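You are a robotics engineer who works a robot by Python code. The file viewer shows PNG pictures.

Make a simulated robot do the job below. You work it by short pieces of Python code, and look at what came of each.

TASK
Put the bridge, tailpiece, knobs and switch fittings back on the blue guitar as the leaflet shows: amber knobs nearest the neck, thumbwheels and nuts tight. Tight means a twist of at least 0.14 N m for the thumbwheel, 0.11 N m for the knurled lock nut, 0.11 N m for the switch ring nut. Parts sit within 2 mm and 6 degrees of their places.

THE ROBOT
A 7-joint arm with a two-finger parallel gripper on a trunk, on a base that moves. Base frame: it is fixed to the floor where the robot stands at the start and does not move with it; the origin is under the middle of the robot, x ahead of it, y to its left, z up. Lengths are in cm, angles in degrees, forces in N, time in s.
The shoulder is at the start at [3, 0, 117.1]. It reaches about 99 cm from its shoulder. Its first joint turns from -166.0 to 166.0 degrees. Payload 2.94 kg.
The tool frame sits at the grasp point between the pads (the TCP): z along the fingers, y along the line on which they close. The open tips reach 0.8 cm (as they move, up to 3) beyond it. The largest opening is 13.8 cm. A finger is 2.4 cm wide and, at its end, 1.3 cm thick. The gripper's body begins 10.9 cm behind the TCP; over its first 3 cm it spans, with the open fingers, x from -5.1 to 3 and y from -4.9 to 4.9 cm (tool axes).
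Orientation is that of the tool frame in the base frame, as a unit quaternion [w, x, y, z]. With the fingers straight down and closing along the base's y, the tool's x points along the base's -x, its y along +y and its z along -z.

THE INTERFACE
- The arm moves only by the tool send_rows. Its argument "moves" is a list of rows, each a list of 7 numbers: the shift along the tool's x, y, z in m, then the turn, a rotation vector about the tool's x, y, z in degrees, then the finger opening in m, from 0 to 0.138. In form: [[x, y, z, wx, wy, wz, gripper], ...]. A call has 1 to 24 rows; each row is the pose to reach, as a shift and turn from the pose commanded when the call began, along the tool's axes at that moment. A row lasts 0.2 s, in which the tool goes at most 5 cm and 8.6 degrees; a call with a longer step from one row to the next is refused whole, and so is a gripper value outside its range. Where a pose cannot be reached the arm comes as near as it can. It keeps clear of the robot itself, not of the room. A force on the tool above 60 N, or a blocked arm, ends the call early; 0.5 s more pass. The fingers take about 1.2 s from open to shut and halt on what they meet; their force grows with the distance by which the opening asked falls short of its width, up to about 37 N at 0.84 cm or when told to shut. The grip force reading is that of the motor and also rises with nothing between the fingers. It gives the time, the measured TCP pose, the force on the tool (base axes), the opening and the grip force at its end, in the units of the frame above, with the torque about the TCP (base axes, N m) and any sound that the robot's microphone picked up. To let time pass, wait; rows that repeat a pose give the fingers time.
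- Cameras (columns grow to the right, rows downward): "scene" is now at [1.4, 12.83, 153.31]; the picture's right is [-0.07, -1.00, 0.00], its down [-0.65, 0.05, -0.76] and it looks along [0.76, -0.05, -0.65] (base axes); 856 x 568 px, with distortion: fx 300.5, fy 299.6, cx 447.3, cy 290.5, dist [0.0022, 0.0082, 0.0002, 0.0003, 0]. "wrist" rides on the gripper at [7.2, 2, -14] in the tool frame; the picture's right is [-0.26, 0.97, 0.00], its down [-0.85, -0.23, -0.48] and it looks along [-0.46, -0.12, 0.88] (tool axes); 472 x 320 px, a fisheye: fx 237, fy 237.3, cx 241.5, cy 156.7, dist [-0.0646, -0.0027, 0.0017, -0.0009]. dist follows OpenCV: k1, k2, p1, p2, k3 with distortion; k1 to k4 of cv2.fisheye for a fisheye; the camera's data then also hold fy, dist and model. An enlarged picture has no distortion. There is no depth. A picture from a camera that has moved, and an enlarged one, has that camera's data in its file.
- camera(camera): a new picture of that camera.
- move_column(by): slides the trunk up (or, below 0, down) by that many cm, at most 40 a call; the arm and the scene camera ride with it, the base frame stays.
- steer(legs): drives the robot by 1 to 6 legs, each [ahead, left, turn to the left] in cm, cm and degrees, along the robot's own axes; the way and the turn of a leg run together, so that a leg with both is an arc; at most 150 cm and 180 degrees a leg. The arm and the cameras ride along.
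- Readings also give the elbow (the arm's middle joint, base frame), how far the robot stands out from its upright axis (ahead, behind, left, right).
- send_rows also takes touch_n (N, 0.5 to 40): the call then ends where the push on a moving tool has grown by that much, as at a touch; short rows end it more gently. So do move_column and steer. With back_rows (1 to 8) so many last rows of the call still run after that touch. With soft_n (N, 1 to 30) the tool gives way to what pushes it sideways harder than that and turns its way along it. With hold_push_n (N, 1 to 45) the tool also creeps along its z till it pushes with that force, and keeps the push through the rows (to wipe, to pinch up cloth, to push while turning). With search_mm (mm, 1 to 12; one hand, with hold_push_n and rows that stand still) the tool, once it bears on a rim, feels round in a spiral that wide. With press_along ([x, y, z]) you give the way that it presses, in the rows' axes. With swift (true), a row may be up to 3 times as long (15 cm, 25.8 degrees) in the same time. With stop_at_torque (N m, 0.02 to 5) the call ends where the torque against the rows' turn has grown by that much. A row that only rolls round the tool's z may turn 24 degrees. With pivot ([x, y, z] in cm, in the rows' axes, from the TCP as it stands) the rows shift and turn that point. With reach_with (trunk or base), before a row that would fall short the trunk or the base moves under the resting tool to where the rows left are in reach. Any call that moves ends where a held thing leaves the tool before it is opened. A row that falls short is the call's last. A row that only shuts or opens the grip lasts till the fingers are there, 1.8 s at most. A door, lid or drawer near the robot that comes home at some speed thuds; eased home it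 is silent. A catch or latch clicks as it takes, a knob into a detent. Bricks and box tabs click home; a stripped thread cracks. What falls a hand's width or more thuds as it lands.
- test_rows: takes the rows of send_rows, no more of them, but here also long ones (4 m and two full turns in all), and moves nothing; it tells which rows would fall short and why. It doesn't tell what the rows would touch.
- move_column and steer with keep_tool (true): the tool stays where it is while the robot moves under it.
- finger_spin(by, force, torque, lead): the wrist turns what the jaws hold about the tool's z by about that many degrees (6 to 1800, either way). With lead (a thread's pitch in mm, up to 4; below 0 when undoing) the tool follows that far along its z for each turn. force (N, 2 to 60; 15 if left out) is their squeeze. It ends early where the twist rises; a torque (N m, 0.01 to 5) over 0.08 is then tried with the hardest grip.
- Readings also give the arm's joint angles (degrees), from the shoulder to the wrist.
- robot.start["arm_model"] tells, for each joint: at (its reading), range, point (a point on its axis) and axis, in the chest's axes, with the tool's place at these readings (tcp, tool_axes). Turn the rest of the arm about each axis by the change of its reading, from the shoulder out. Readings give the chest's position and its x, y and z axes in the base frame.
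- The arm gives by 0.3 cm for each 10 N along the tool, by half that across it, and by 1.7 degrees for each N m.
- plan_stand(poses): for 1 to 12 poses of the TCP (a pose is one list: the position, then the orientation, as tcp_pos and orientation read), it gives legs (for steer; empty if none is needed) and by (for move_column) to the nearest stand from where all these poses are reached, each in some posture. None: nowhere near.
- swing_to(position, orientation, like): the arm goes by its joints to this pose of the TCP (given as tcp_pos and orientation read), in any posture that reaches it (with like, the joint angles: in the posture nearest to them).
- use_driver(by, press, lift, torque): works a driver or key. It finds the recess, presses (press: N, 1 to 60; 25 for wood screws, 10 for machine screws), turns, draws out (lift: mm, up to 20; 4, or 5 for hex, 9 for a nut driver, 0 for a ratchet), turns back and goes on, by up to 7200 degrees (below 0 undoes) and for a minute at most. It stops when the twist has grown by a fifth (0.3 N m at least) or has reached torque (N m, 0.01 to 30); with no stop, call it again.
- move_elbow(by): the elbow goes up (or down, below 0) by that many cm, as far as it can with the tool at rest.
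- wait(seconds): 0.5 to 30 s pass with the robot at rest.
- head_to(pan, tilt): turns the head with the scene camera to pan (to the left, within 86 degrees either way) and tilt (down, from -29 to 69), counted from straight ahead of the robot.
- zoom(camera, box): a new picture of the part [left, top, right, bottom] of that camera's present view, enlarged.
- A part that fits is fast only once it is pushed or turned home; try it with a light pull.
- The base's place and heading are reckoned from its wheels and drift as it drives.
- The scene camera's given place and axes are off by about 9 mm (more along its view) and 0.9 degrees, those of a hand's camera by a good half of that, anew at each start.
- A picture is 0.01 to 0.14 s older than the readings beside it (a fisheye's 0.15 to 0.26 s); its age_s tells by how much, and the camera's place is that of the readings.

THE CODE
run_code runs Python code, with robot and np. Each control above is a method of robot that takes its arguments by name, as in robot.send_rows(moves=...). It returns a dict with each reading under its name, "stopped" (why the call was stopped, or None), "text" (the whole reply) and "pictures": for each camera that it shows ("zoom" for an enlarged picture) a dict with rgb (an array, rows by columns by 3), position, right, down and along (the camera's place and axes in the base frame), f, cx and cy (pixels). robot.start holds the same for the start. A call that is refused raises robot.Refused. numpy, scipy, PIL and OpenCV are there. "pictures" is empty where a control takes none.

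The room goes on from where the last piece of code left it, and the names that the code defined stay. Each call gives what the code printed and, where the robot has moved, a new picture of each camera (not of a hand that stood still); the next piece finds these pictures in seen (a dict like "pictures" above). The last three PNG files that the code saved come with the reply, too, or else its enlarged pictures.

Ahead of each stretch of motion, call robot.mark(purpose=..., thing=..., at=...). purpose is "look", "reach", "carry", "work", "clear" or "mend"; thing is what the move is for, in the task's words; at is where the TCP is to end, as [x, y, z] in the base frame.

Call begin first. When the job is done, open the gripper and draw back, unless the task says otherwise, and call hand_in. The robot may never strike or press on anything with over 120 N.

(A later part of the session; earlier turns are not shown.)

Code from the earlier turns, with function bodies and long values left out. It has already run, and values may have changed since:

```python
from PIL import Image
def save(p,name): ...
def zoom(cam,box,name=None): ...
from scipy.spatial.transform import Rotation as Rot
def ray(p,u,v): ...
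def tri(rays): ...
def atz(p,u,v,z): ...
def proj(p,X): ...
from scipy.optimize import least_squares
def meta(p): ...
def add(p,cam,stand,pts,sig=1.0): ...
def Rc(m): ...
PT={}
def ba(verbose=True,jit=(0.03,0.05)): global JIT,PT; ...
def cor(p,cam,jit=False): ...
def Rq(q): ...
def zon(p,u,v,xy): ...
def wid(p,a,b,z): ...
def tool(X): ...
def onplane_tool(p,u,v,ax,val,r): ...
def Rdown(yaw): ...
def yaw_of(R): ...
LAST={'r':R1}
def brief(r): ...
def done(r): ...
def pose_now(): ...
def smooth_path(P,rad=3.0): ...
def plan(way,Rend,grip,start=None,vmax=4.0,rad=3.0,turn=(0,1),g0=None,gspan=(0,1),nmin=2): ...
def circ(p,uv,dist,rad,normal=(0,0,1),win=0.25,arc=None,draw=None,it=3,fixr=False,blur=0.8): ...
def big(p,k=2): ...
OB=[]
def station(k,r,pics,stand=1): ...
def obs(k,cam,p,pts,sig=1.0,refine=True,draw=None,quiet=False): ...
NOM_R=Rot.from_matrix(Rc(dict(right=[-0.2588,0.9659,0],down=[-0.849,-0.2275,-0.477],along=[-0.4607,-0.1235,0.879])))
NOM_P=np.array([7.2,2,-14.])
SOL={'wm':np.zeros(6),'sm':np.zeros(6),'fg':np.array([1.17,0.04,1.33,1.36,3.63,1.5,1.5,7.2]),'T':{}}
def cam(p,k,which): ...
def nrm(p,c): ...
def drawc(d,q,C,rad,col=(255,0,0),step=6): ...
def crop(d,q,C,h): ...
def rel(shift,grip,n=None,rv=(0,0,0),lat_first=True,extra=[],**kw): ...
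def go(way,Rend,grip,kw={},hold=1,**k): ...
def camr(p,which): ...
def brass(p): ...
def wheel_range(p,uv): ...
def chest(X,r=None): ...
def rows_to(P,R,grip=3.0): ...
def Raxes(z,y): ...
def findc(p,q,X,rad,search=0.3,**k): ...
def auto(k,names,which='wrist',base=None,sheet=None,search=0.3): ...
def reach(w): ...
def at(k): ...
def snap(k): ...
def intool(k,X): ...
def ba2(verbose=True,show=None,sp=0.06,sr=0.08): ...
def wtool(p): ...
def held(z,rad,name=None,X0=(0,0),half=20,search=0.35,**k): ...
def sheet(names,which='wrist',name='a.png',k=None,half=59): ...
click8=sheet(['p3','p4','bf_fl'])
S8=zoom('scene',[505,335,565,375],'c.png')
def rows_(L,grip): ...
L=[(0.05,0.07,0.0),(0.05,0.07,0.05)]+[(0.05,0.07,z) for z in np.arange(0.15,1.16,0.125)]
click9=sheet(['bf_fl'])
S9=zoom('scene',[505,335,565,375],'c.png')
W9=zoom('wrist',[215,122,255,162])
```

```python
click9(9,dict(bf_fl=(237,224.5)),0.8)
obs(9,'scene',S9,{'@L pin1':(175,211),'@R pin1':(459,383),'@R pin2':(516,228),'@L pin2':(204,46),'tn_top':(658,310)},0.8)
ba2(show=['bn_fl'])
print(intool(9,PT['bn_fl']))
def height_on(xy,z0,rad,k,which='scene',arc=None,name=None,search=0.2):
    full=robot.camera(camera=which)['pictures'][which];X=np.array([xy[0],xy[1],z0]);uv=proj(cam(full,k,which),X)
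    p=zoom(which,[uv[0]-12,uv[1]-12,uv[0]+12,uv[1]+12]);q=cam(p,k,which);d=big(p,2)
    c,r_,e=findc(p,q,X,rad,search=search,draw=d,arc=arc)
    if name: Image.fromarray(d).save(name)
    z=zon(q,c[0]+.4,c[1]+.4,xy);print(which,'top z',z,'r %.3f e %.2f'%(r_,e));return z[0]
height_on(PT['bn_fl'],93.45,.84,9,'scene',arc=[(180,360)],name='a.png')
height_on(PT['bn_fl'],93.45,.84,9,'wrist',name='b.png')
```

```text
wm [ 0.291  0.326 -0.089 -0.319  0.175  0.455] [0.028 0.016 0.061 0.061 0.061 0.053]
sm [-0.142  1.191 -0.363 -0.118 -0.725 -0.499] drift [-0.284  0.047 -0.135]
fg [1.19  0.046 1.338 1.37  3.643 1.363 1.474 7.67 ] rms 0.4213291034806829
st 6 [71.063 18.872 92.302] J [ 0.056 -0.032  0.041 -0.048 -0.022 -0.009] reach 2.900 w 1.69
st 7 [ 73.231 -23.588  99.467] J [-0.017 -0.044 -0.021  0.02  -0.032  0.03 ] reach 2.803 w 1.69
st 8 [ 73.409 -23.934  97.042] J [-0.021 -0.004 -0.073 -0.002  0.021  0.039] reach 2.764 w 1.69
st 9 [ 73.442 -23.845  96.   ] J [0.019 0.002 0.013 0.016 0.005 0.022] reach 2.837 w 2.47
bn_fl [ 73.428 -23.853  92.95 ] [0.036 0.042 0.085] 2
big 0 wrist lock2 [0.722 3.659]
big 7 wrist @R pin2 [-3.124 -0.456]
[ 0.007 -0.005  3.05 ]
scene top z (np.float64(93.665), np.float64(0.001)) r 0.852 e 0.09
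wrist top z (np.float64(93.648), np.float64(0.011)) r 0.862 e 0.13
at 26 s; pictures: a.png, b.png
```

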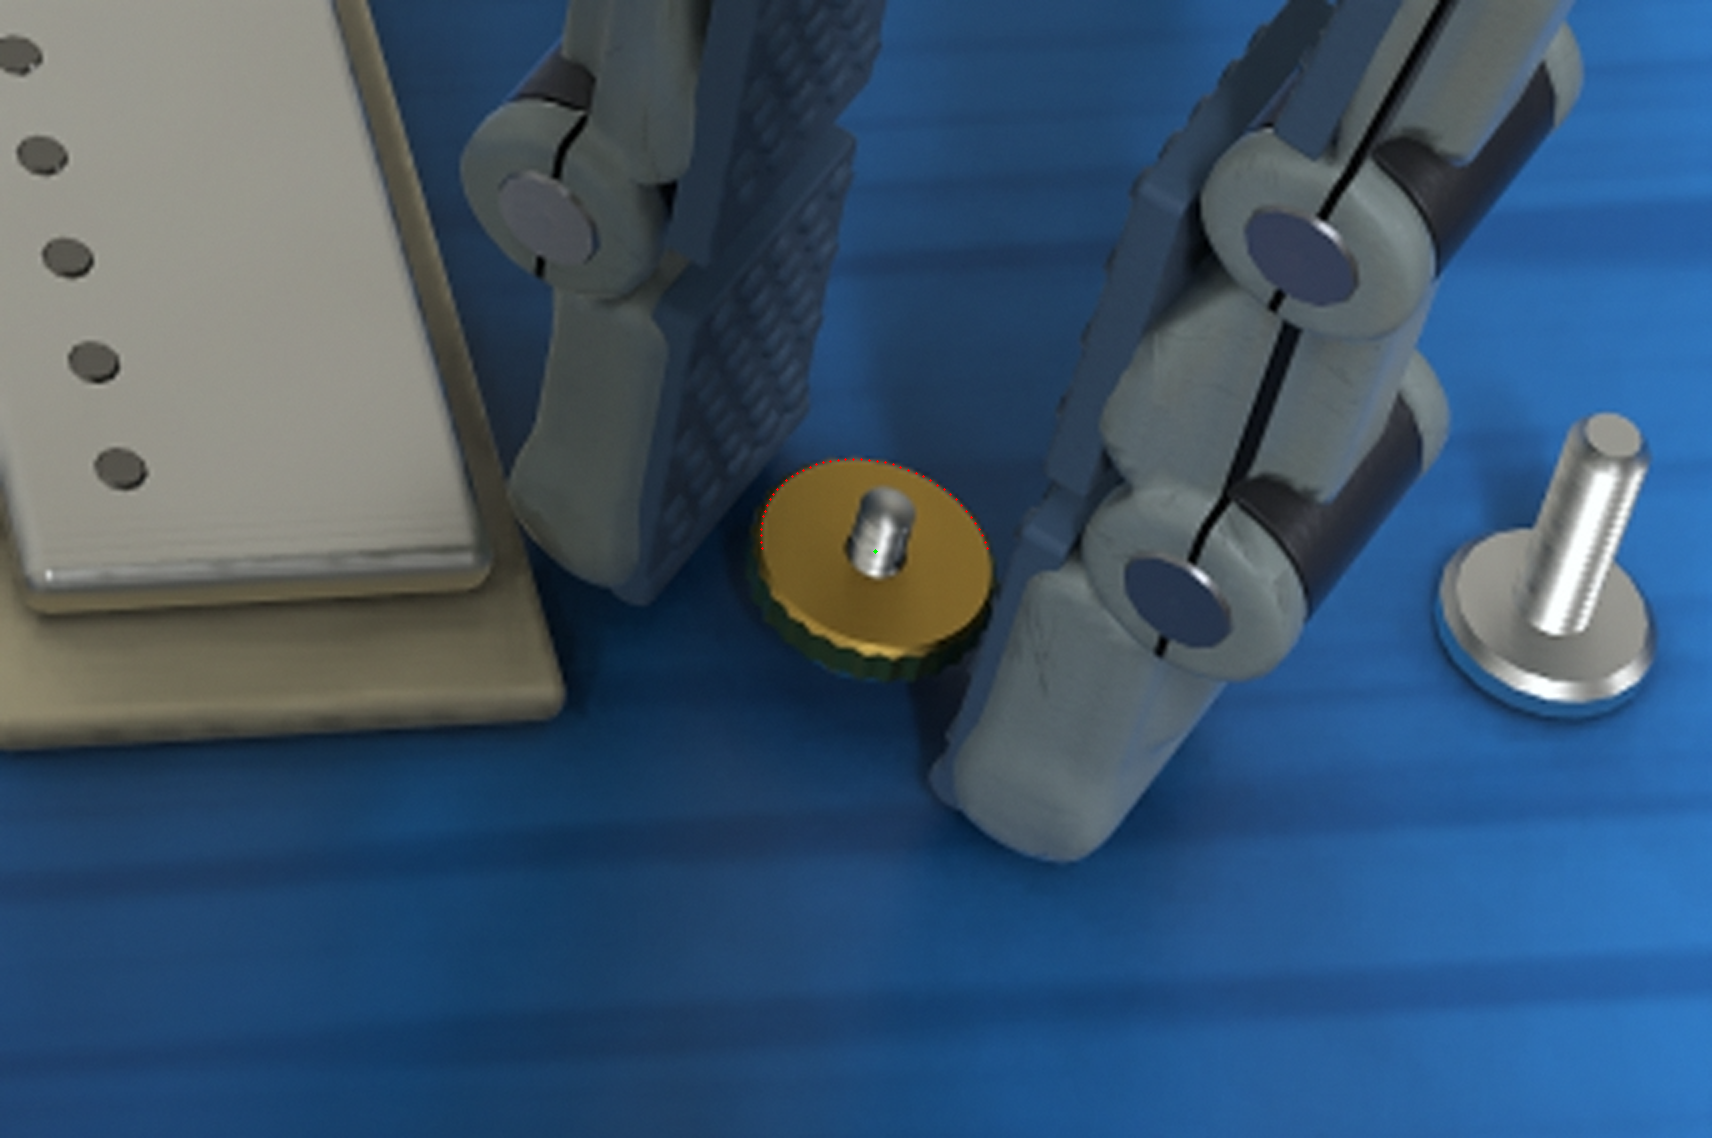

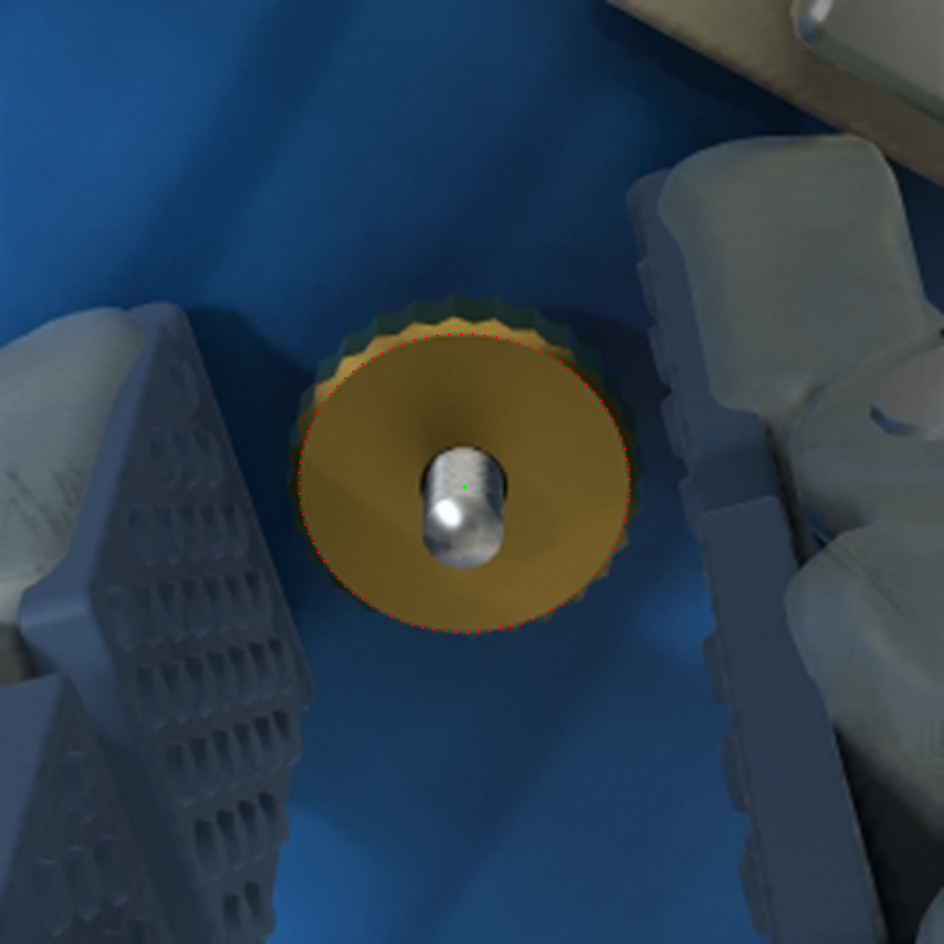

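```python
r=done(robot.send_rows(moves=rows_([(0,0,-0.13)],2.4)))
r=done(robot.finger_spin(by=360,force=10,torque=0.2,lead=0.1))
print(r.keys())
height_on(PT['bn_fl'],93.55,.85,9,'scene',arc=[(180,360)],name='a.png')
```

```text
t 26.5 tcp [73.52, -23.89, 96.21] yaw -57.2 z-axis [-0.003 -0.005 -1.   ] F [-0.1, 0.5, 0.5] Tq [-0.04, 0.02, -0.03] w 2.47 gf 0.0 | stopped: None
  joints [-3.1, 22.3, -17.0, 121.9, 10.2, 37.1, 23.5] chest [34.1, -6.66, 117.11]
  > joints allow a turn about the tool's z of: [190.0, -260.0]
t 43.2 tcp [73.47, -23.87, 96.23] yaw -57.5 z-axis [-0.003 -0.01  -1.   ] F [-0.2, 0.3, 0.2] Tq [-0.02, -0.01, 0.0] w 2.56 gf 0.0 | stopped: None
  joints [-3.3, 22.1, -16.9, 122.0, 9.5, 37.0, 24.9] chest [34.1, -6.66, 117.09]
  > mean force: [0.06, 0.08, 0.42]
  > fingers rolled: 360.0
  > strokes: 4
dict_keys(['stopped', 'text', 'time_s', 'tcp_pos', 'orientation', 'wrist_force', 'mean force', 'ft_torque', 'grip_width', 'grip_force', 'joint angles', 'elbow', 'trunk travel left (down, up)', 'robot x, y, heading', 'stands out', 'chest position', 'chest axes', 'head pan, tilt', 'fingers rolled', 'strokes', 'pictures'])
scene top z (np.float64(93.618), np.float64(0.011)) r 0.852 e 0.10
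at 43 s; pictures: scene, wrist, a.png
```

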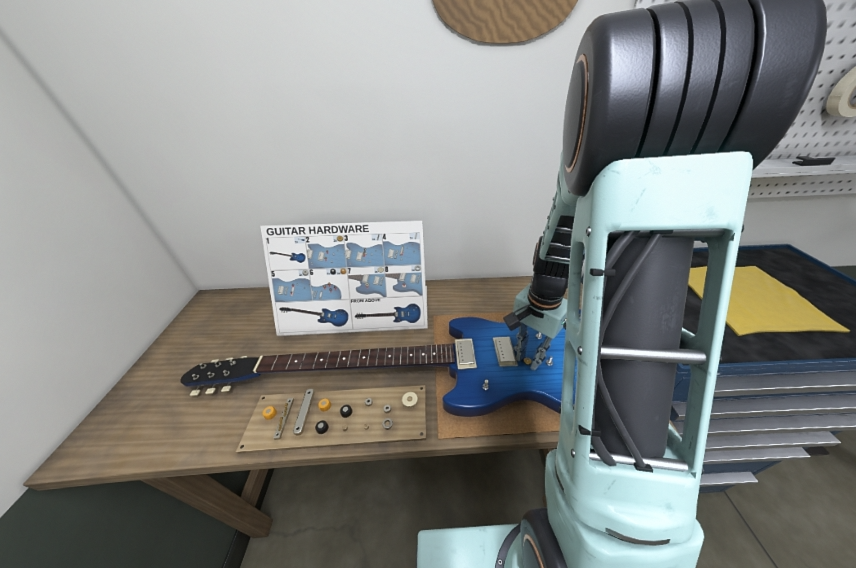

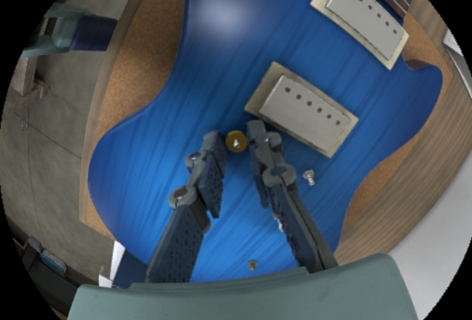

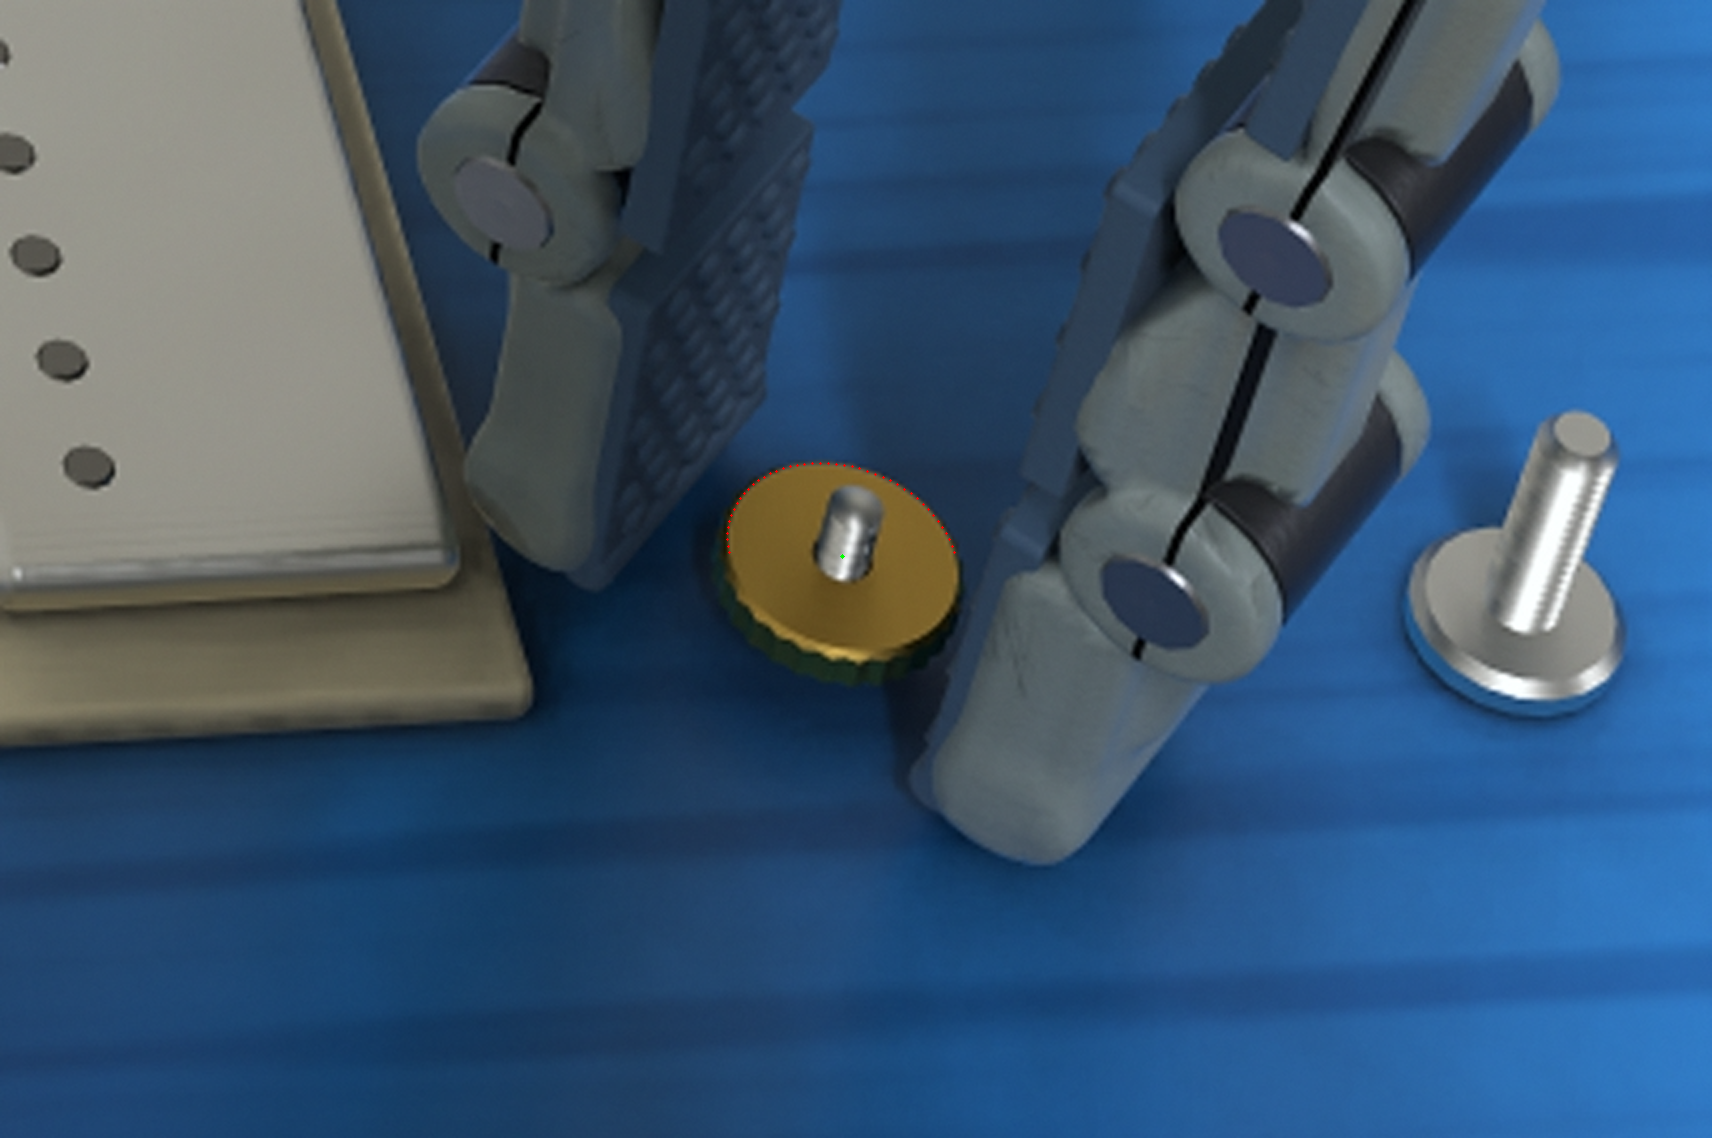

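```python
def grab(names,which,search=0.3,sheet_=None):
    n0=len(OB);auto(-1,names,which,sheet=sheet_,search=search);o=OB[n0:];del OB[n0:];return o
def loc(names,extra=[],scene=None,sheet_=None,search=0.3,sp=0.08,sr=0.1,quiet=False):
    """hand's (and scene camera's) place against the fixed map -> SOL['T']['now']"""
    r=LAST['r'];w=robot.camera(camera='wrist')['pictures']['wrist'];s_=robot.camera(camera='scene')['pictures']['scene']
    Rm=Rot.concatenate([Rot.from_matrix(Rc(w))*NOM_R.inv(),Rq(r['orientation'])]).mean();Pm=(np.array(r['tcp_pos'])+np.array(w['position'])-Rm.apply(NOM_P))/2
    ob=grab(names,'wrist',search,sheet_)+list(extra);MR=NOM_R*Rot.from_rotvec(SOL['wm'][3:],degrees=True);MP=NOM_P+SOL['wm'][:3]
    def rp(ob,cR,cP):
        if not ob: return np.zeros(0)
        q=cR.inv().apply(np.array([PT[o[3]] for o in ob])-cP)
        return ((np.array([o[2][0] for o in ob])[:,None]*q[:,:2]/q[:,2:]-np.array([[o[4]-o[2][1],o[5]-o[2][2]] for o in ob]))/np.array([o[6] for o in ob])[:,None]).ravel()
    def res(x):
        R=Rot.from_rotvec(x[3:],degrees=True)*Rm;return np.r_[rp(ob,R*MR,Pm+x[:3]+R.apply(MP)),x/([sp]*3+[sr]*3)]
    s=least_squares(res,np.zeros(6),loss='soft_l1',f_scale=2);T=dict(R=Rot.from_rotvec(s.x[3:],degrees=True)*Rm,p=Pm+s.x[:3])
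    c=camr(s_,'scene');sR=Rot.from_matrix(Rc(c));sP=c['position']
    if scene:
        os_=grab(scene,'scene',search);s2=least_squares(lambda x:np.r_[rp(os_,Rot.from_rotvec(x[3:],degrees=True)*sR,sP+x[:3]),x/0.04],np.zeros(6),loss='soft_l1',f_scale=2)
        sR=Rot.from_rotvec(s2.x[3:],degrees=True)*sR;sP=sP+s2.x[:3]
    T.update(sR=sR.as_matrix(),sP=sP);SOL['T']['now']=T
    if not quiet: print('loc',T['p'],'d',s.x,'yaw %.2f'%yaw_of(T['R']),'z',T['R'].apply([0,0,1]),'res',np.abs(s.fun[:-6]).max() if ob else None)
    return T['p'],T['R']
SREF=['scrNR','scrFL','poleB1','poleB6','poleN1','poleN6'];GREF=['poleB1','poleB6','poleN6','poleN1']
loc(GREF,scene=SREF);print(intool('now',PT['bn_fl']));height_on(PT['bn_fl'],93.55,.85,'now','scene',arc=[(180,360)])
r=done(robot.finger_spin(by=720,force=10,torque=0.2,lead=0.45))
loc(GREF,scene=SREF);print(intool('now',PT['bn_fl']));height_on(PT['bn_fl'],93.45,.85,'now','scene',arc=[(180,360)],name='a.png')
```

```text
poleB1(0.197,0.26) poleB6(0.197,0.24) poleN6(0.198,0.19)
scrNR(0.359,0.10) scrFL(0.357,0.16) poleB1(0.196,0.17) poleB6(0.196,0.17) poleN1(0.197,0.17) poleN6(0.196,0.17)
loc [ 73.411 -23.809  96.121] d [-0.007  0.062 -0.081  0.006  0.003 -0.101] yaw -57.73 z [-0.004 -0.01  -1.   ] res 0.5559958781736932
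[-0.027  0.018  3.171]
scene top z (np.float64(93.594), np.float64(0.006)) r 0.852 e 0.09
t 72.2 tcp [73.5, -23.87, 96.24] yaw -57.7 z-axis [-0.004 -0.016 -1.   ] F [0.9, 0.1, -0.5] Tq [-0.03, 0.02, 0.01] w 2.63 gf 0.0 | stopped: None
  joints [-2.2, 22.0, -15.3, 122.0, 8.0, 36.8, 26.6] chest [34.1, -6.66, 117.11]
  > mean force: [0.13, -0.01, -0.25]
  > fingers rolled: 720.0
  > strokes: 6
poleB1(0.196,0.28) poleB6(0.196,0.24) poleN6(0.198,0.19)
scrNR(0.359,0.19) scrFL(0.357,0.15) poleB1(0.197,0.17) poleB6(0.196,0.17) poleN1(0.198,0.09) poleN6(0.196,0.17)
loc [ 73.433 -23.814  96.123] d [ 0.037  0.014 -0.067 -0.03   0.016  0.007] yaw -57.87 z [-0.005 -0.014 -1.   ] res 0.27968982545146875
[-0.     0.012  3.173]
scene top z (np.float64(93.453), np.float64(0.005)) r 0.851 e 0.09
at 72 s; pictures: scene, wrist, a.png
```

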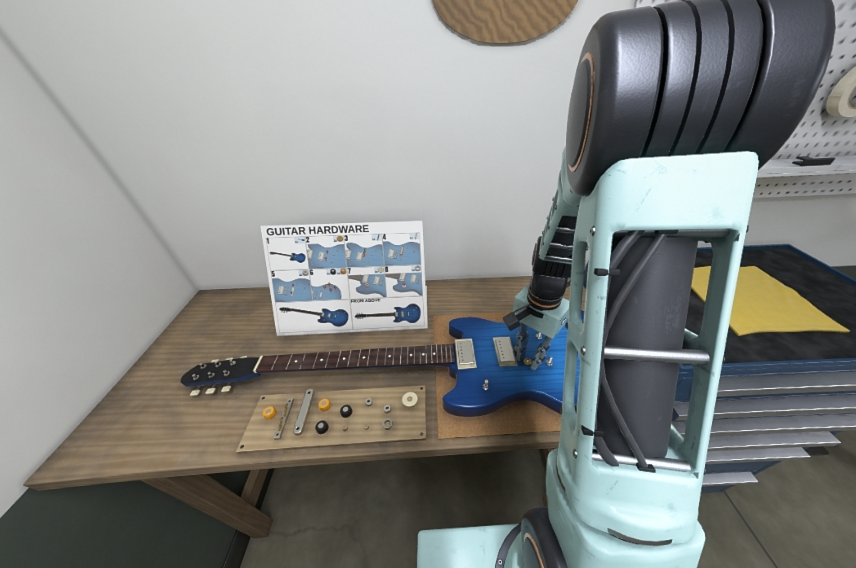

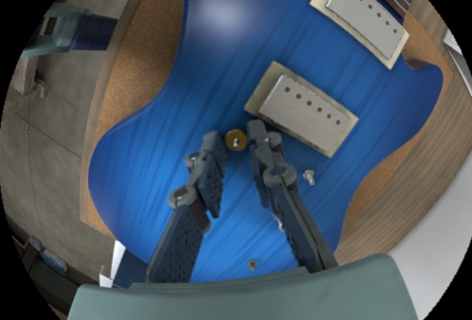

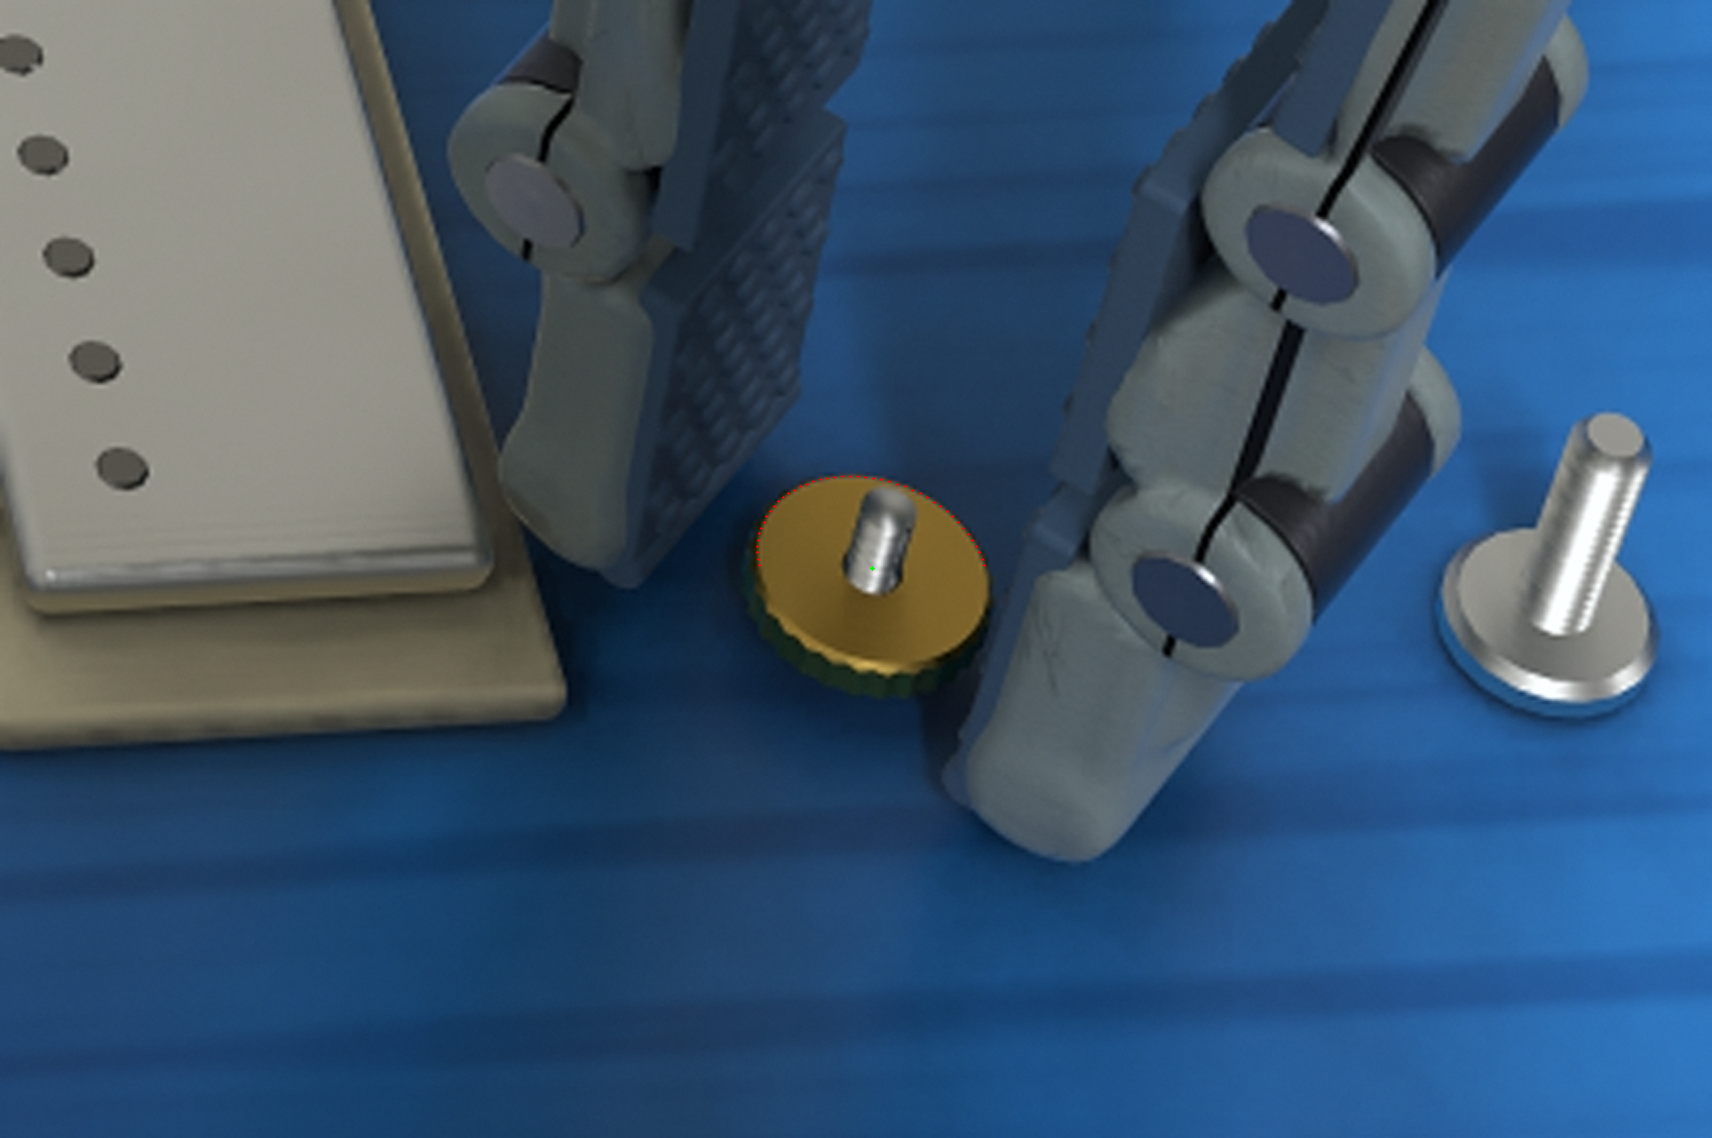

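```python
def row_to(P,R,grip,start):
    p0,R0=start;return [*map(float,R0.inv().apply(np.array(P)-p0)/100),*map(float,(R0.inv()*R).as_rotvec(degrees=True)),grip/100]
st=at('now');c=PT['bn_fl']
rows=[row_to([c[0],c[1],96.12],Rdown(-62),2.05,st),row_to([c[0],c[1],96.1],Rdown(-66),2.05,st),row_to([c[0],c[1],95.95],Rdown(-66),2.05,st),row_to([c[0],c[1],95.78],Rdown(-66),2.05,st)]
r=done(robot.send_rows(moves=rows))
def stroke(ang,shut,opn,tq=0.07,dz=0.0):
    n=int(np.ceil(ang/23.5));R=lambda a,g,z:[0,0,float(z)/100,0,0,float(a),g/100]
    rows=[R(0,shut,0)]+[R(ang*i/n,shut,dz*i/n) for i in range(1,n+1)]+[R(ang,opn,dz)]+[R(ang*(n-i)/n,opn,dz) for i in range(1,n+1)]
    return done(robot.send_rows(moves=rows,stop_at_torque=tq))
for i in range(3):
    r=stroke(76,1.4,2.05)
    if r['stopped']: break
loc(GREF,scene=SREF);print(intool('now',PT['bn_fl']));height_on(PT['bn_fl'],93.42,.85,'now','scene',arc=[(180,330)],name='a.png')
```

```text
t 73.3 tcp [73.37, -23.86, 95.76] yaw -65.5 z-axis [ 0.001 -0.003 -1.   ] F [-0.1, 1.2, -0.1] Tq [0.01, -0.02, -0.03] w 2.11 gf 0.1 | stopped: None
  joints [-2.6, 22.7, -16.5, 122.0, 10.3, 36.7, 32.0] chest [34.11, -6.66, 117.11]
  > joints allow a turn about the tool's z of: [190.0, -270.0]
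t 76.2 tcp [73.37, -23.86, 95.78] yaw -65.8 z-axis [ 0.005 -0.003 -1.   ] F [0.3, 0.2, 0.1] Tq [-0.02, 0.03, 0.01] w 2.06 gf 0.1 | stopped: None
  joints [-2.5, 22.5, -16.2, 122.1, 10.1, 36.4, 32.4] chest [34.1, -6.66, 117.11]
  > joints allow a turn about the tool's z of: [190.0, -270.0]
t 78.8 tcp [73.34, -23.88, 95.8] yaw -65.7 z-axis [ 0.    -0.007 -1.   ] F [0.0, 0.4, -0.2] Tq [0.0, -0.02, 0.03] w 2.06 gf 0.1 | stopped: None
  joints [-2.3, 22.5, -16.0, 122.2, 9.8, 36.4, 32.4] chest [34.1, -6.67, 117.11]
  > joints allow a turn about the tool's z of: [190.0, -270.0]
t 81.5 tcp [73.36, -23.86, 95.78] yaw -65.7 z-axis [-0.002 -0.006 -1.   ] F [-0.3, 0.5, -0.4] Tq [-0.01, 0.02, 0.01] w 2.06 gf 0.0 | stopped: None
  joints [-2.0, 22.5, -15.7, 122.0, 9.7, 36.6, 32.6] chest [34.1, -6.66, 117.11]
  > joints allow a turn about the tool's z of: [190.0, -270.0]
NO:poleB1(0.202,1.35) NO:poleB6(0.211,0.95)
scrNR(0.360,0.19) scrFL(0.357,0.14) poleB1(0.197,0.09) poleB6(0.196,0.17) poleN1(0.198,0.10) poleN6(0.196,0.09)
loc [ 73.353 -23.775  95.873] d [0. 0. 0. 0. 0. 0.] yaw -65.71 z [-0.002 -0.004 -1.   ] res None
[-0.094  0.048  2.923]
scene top z (np.float64(93.415), np.float64(0.003)) r 0.848 e 0.17
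at 81 s; pictures: scene, wrist, a.png
```

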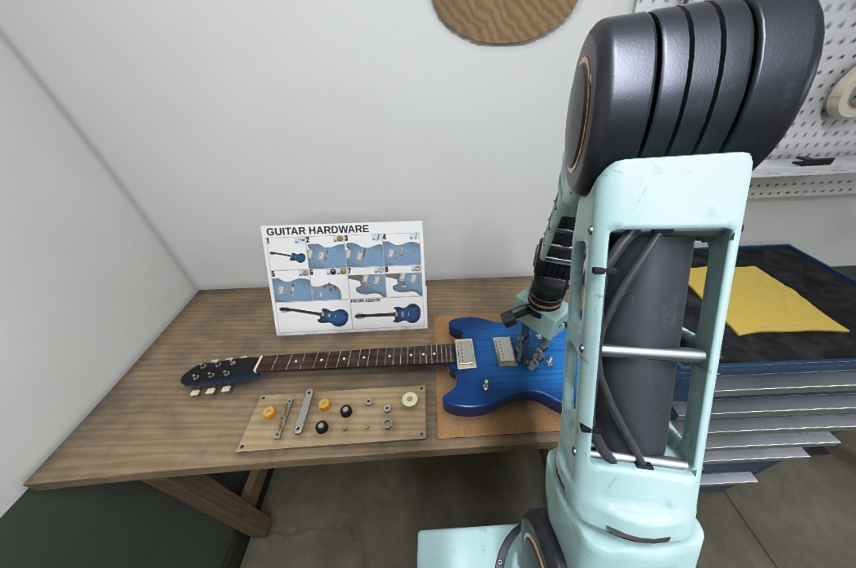

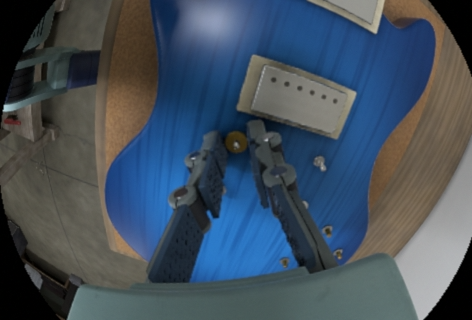

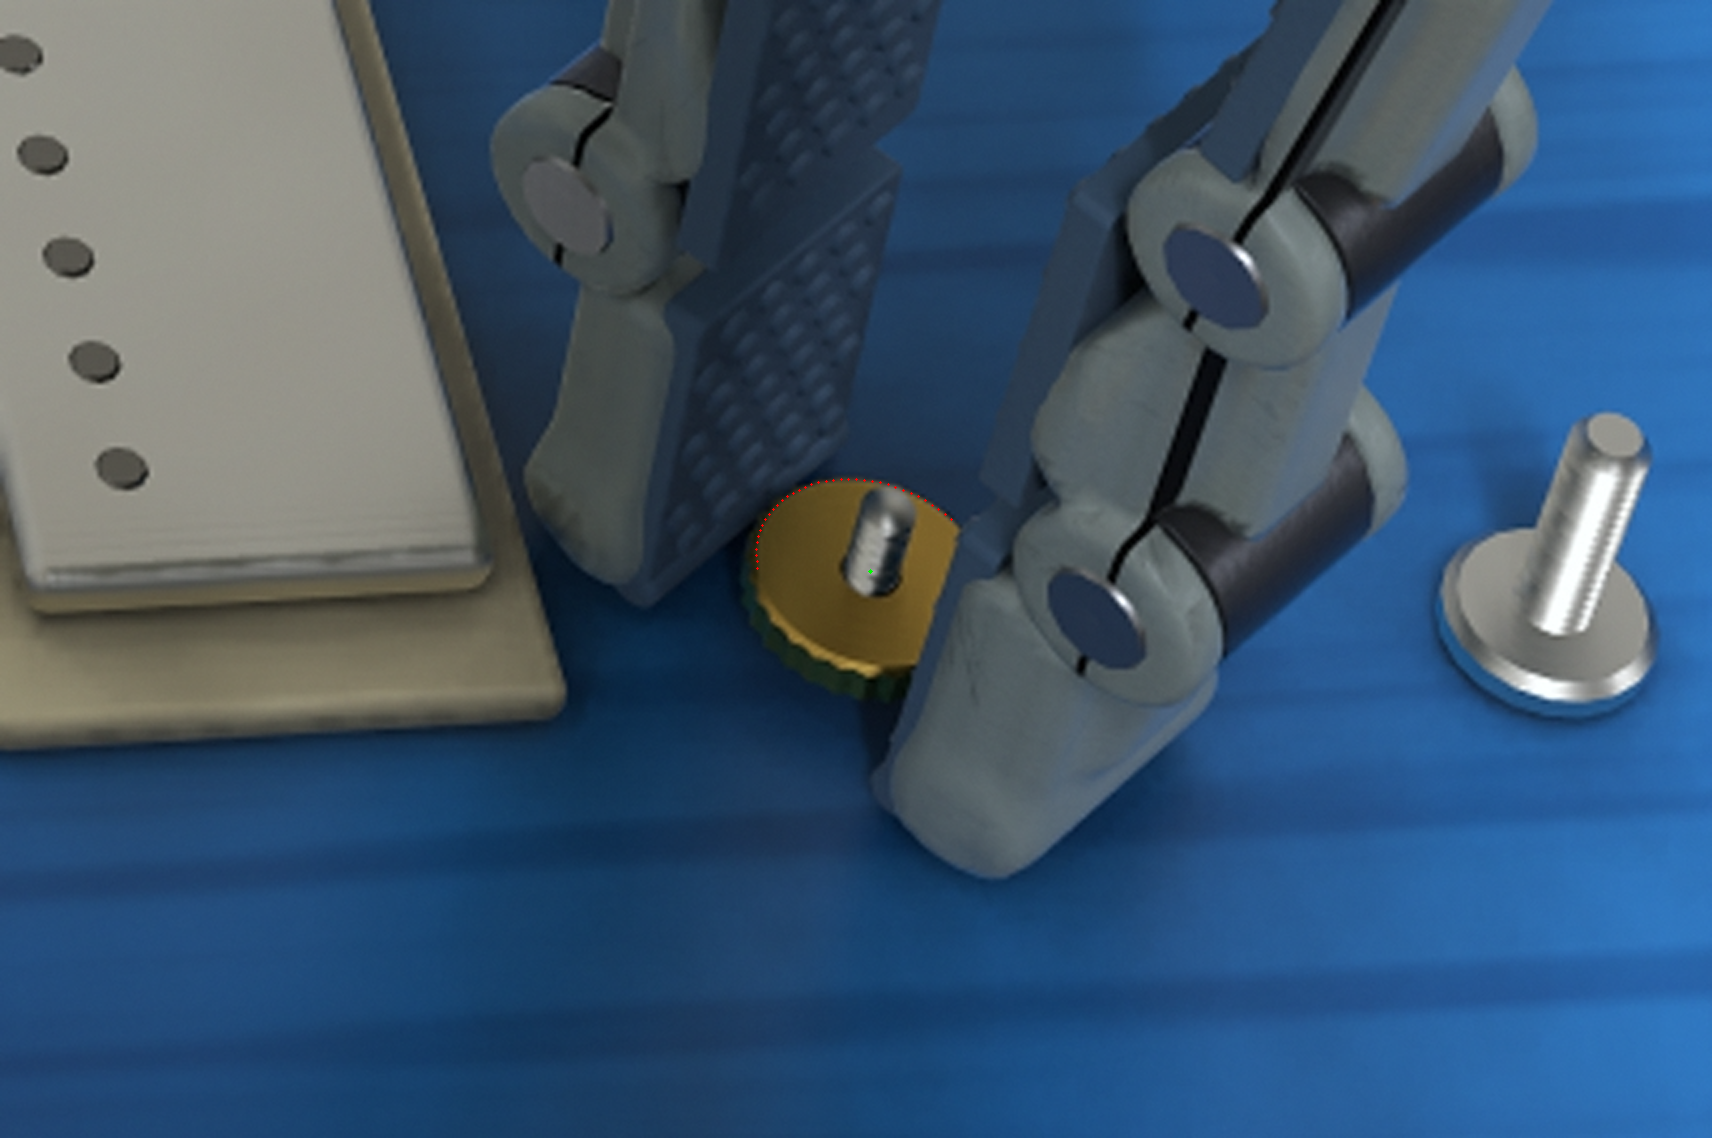

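```python
for i in range(6):
    r=stroke(76,1.4,2.05)
    if r['stopped']: break
loc([],scene=SREF);height_on(PT['bn_fl'],93.36,.85,'now','scene',arc=[(180,330)],name='a.png')
```

```text
t 84.1 tcp [73.38, -23.94, 95.87] yaw -65.8 z-axis [ 0.004 -0.005 -1.   ] F [-0.4, -0.2, -0.3] Tq [-0.01, -0.01, 0.01] w 2.06 gf 0.0 | stopped: None
  joints [-1.8, 22.4, -15.5, 122.3, 9.4, 36.1, 32.8] chest [34.1, -6.66, 117.11]
  > joints allow a turn about the tool's z of: [190.0, -270.0]
t 87.2 tcp [73.43, -23.9, 95.91] yaw -65.5 z-axis [ 0.002 -0.004 -1.   ] F [-0.3, -0.3, 0.6] Tq [0.0, -0.01, 0.0] w 2.01 gf 0.1 | stopped: None
  joints [-1.6, 22.4, -15.2, 122.1, 9.4, 36.3, 32.7] chest [34.1, -6.66, 117.11]
  > joints allow a turn about the tool's z of: [190.0, -270.0]
t 88.6 tcp [73.26, -23.89, 95.86] yaw -86.4 z-axis [-0.003 -0.006 -1.   ] F [0.0, -0.1, -0.4] Tq [-0.01, 0.01, -0.03] w 1.7 gf 8.9 | stopped: stopped in row 3: the torque grew by the amount asked; the commanded pose is now the measured one
  joints [-5.8, 23.0, -20.1, 122.1, 12.5, 36.8, 50.8] chest [34.1, -6.65, 117.11]
  > joints allow a turn about the tool's z of: [170.0, -290.0]
  > stopped in row 3: the torque grew by the amount asked; the commanded pose is now the measured one

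scrNR(0.360,0.18) scrFL(0.357,0.16) poleB1(0.197,0.17) poleB6(0.196,0.17) poleN1(0.197,0.18) poleN6(0.197,0.17)
loc [ 73.328 -23.834  95.783] d [0. 0. 0. 0. 0. 0.] yaw -86.51 z [-0.002 -0.006 -1.   ] res None
scene top z (np.float64(93.247), np.float64(0.034)) r 0.949 e 0.71
at 89 s; pictures: scene, wrist, a.png
```

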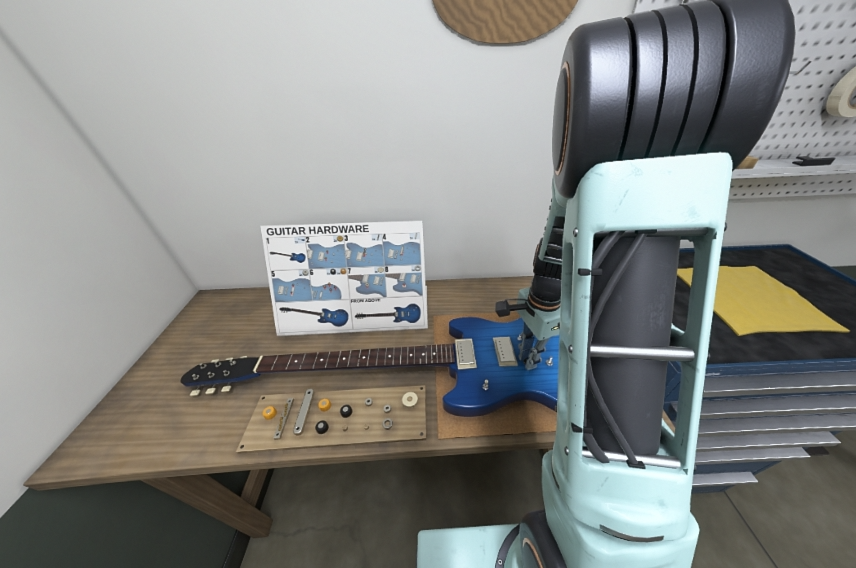

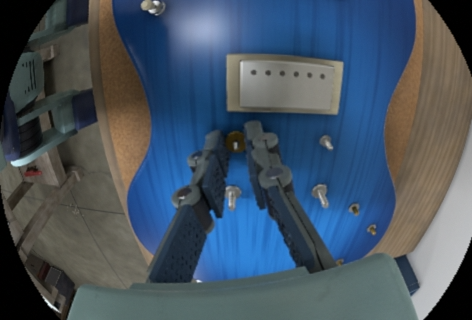

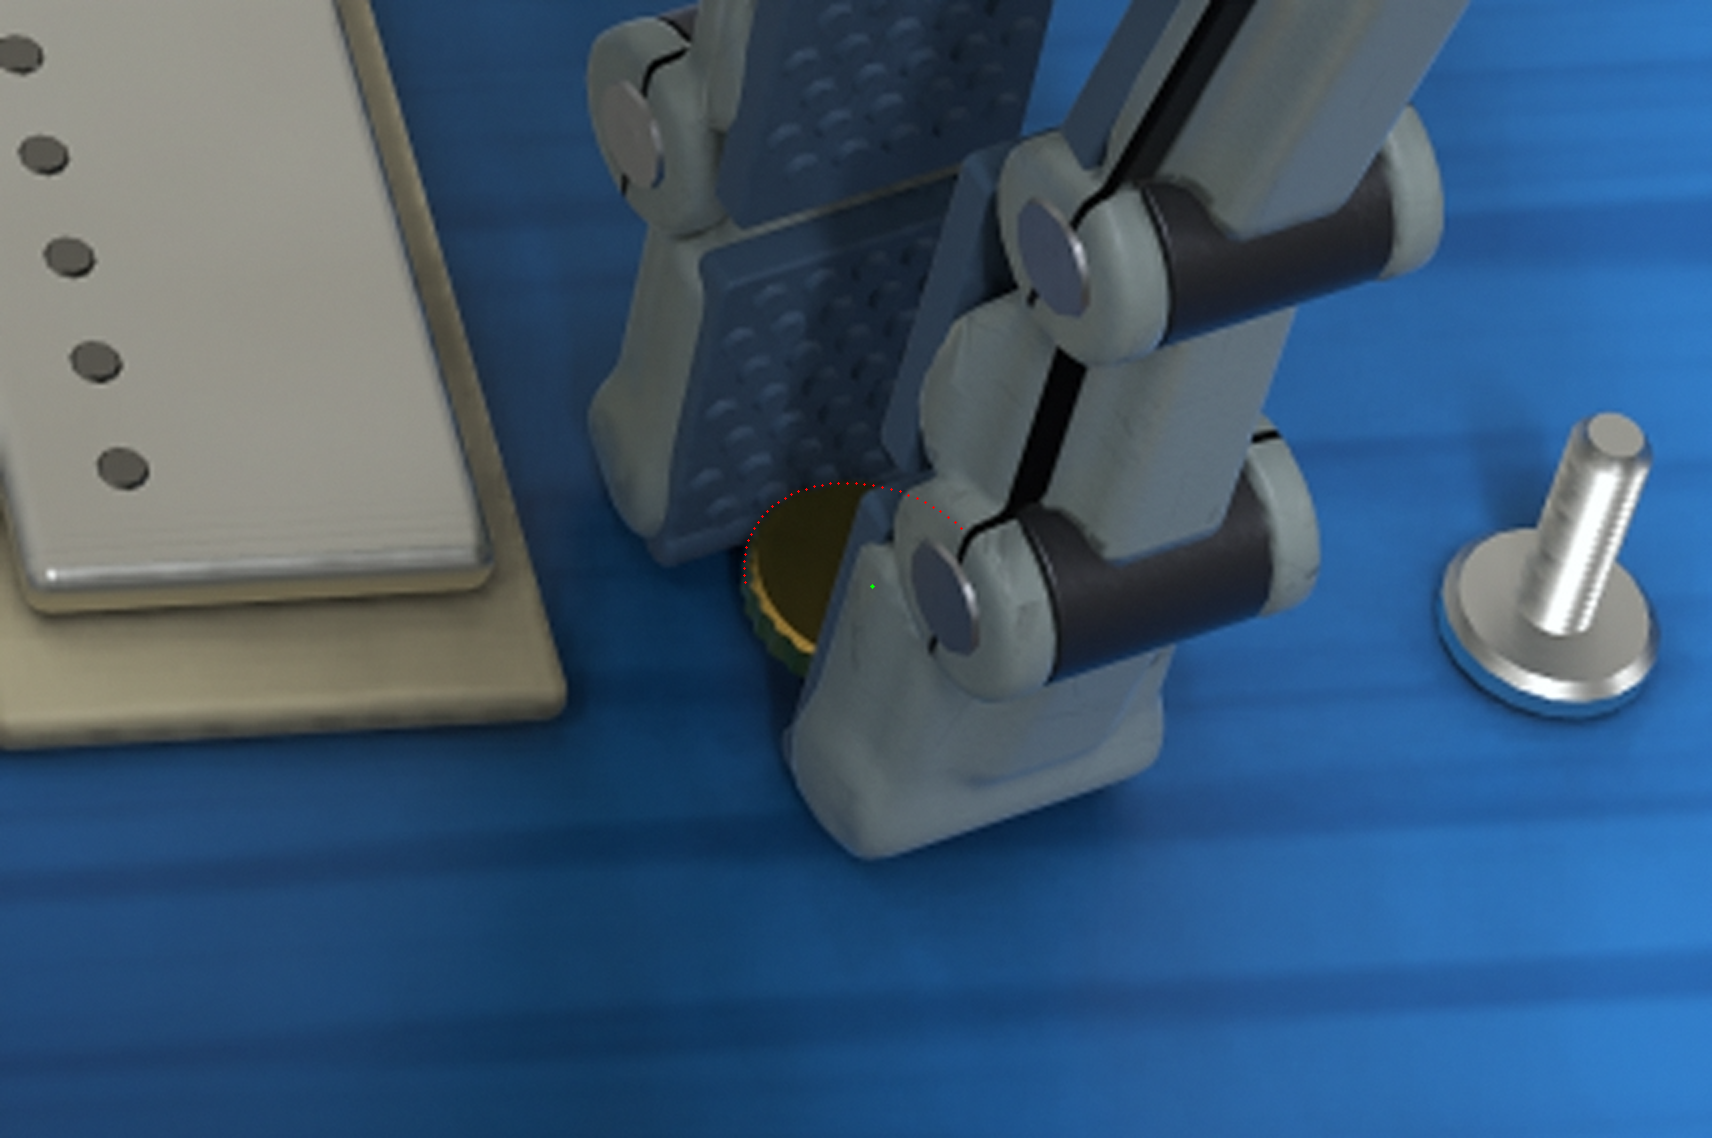

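```python
def tighten(ang,shut,tq,step=2.5):
    n=int(round(ang/step));rows=[[0,0,0,0,0,0,shut/100]]+[[0,0,0,0,0,float(step*i),shut/100] for i in range(1,n+1)]
    return done(robot.send_rows(moves=rows,stop_at_torque=tq))
Wa=zoom('wrist',[215,122,255,162])
r=tighten(52,0.9,0.19)
Wb=zoom('wrist',[215,122,255,162]);Image.fromarray(np.hstack([Wa['rgb'],Wb['rgb']])).save('a.png')
```

```text
t 91.3 tcp [73.27, -23.89, 95.85] yaw -96.0 z-axis [-0.003 -0.003 -1.   ] F [-0.8, 0.3, -0.6] Tq [0.03, -0.01, 0.06] w 1.7 gf 26.0 | stopped: stopped in row 6: the torque grew by the amount asked; the commanded pose is now the measured one
  joints [-7.7, 23.4, -22.3, 121.9, 14.0, 37.2, 59.0] chest [34.1, -6.66, 117.11]
  > joints allow a turn about the tool's z of: [160.0, -300.0]
  > stopped in row 6: the torque grew by the amount asked; the commanded pose is now the measured one
at 91 s; pictures: scene, wrist, a.png
```

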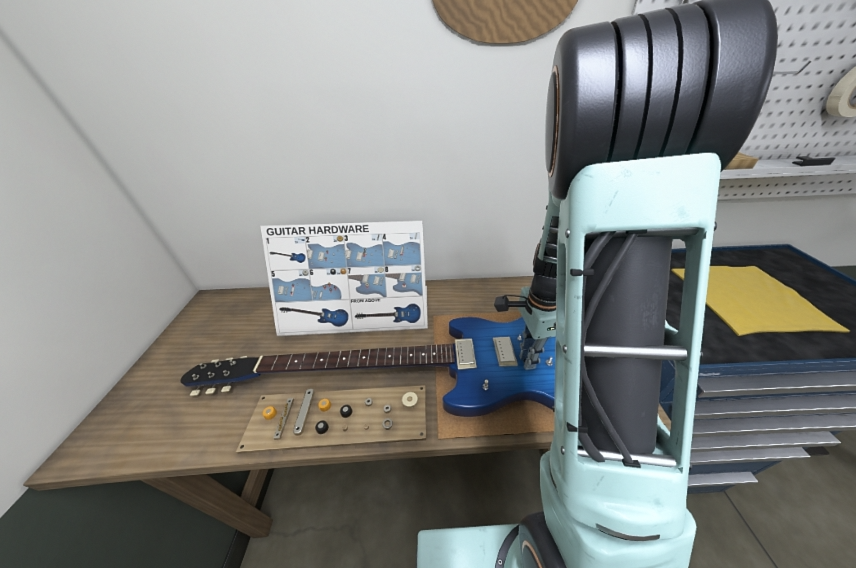

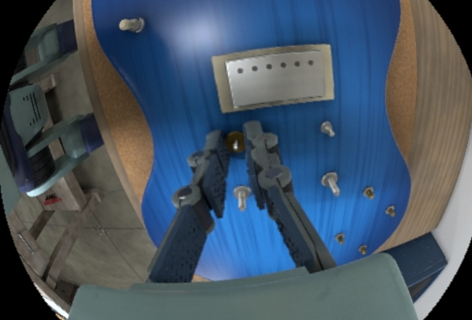

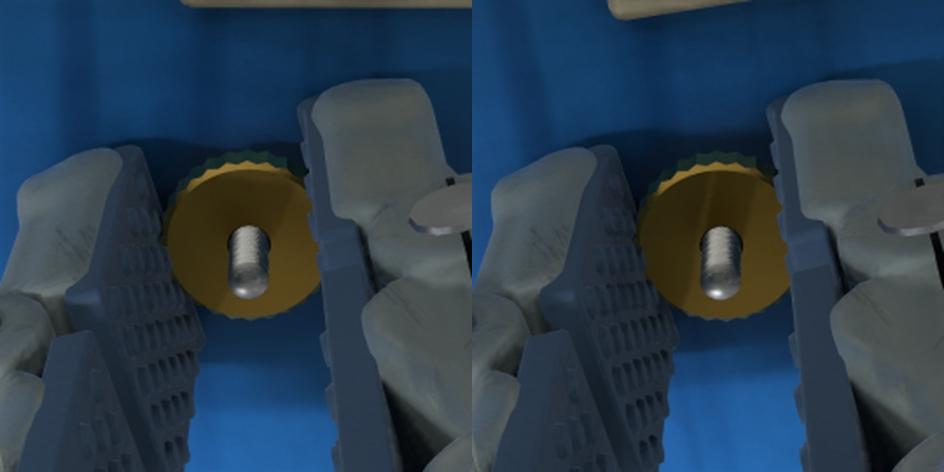

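```python
r=done(robot.send_rows(moves=[[0,0,0,0,0,0.75,0.009],[0,0,0,0,0,1.5,0.009],[0,0,0,0,0,1.5,0.009],[0,0,0,0,0,1.5,0.009]]))
print(r['text'])
snap(10)
auto(10,['poleB1','poleB6']);auto(10,SREF,'scene')
click10=sheet(['p1','p2','p3','p4','sw_top','bf_fl'],name='a.png')
click10b=sheet(['tn_top','tf_top','bf_top'],name='b.png')
click10c=sheet(['tn_fl','tf_fl'],name='c.png',half=118)
```

```text
t 92.2 tcp [73.27, -23.89, 95.85] yaw -97.0 z-axis [-0.004 -0.004 -1.   ] F [-0.2, 0.0, -0.8] Tq [0.0, 0.01, 0.19] w 1.7 gf 26.6 | stopped: None
  joints [-7.9, 23.4, -22.6, 121.9, 14.2, 37.3, 59.9] chest [34.1, -6.66, 117.11]
  > mean force: [-0.22, -0.4, -0.18]
  > joints allow a turn about the tool's z of: [150.0, -300.0]
time_s: 92.2
tcp_pos: [73.27, -23.89, 95.85]
orientation: [0.0, 0.749, 0.663, -0.003]
wrist_force: [-0.2, 0.0, -0.8]
mean force: [-0.22, -0.4, -0.18]
ft_torque: [0.0, 0.01, 0.19]
grip_width: 1.7
grip_force: 26.6
joint angles: [-7.9, 23.4, -22.6, 121.9, 14.2, 37.3, 59.9]
elbow: [54.25, -10.05, 148.94]
joints allow a turn about the tool's z of: [150.0, -300.0]
trunk travel left (down, up): [-39.1, 6.2]
robot x, y, heading: [33.94, -6.46, -12.8]
stands out: [47.4, 28.3, 28.3, 28.3]
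chest position: [34.1, -6.66, 117.11]
chest axes: [[0.9755, -0.2198, 0.0], [0.2198, 0.9755, 0.0], [0.0, 0.0, 1.0]]
head pan, tilt: [-4.1, 40.7]
poleB1(0.195,0.29) poleB6(0.196,0.28)
scrNR(0.359,0.19) scrFL(0.357,0.15) poleB1(0.197,0.17) poleB6(0.196,0.17) poleN1(0.198,0.09) poleN6(0.196,0.17)
at 92 s; pictures: scene, wrist, a.png, b.png, c.png
```

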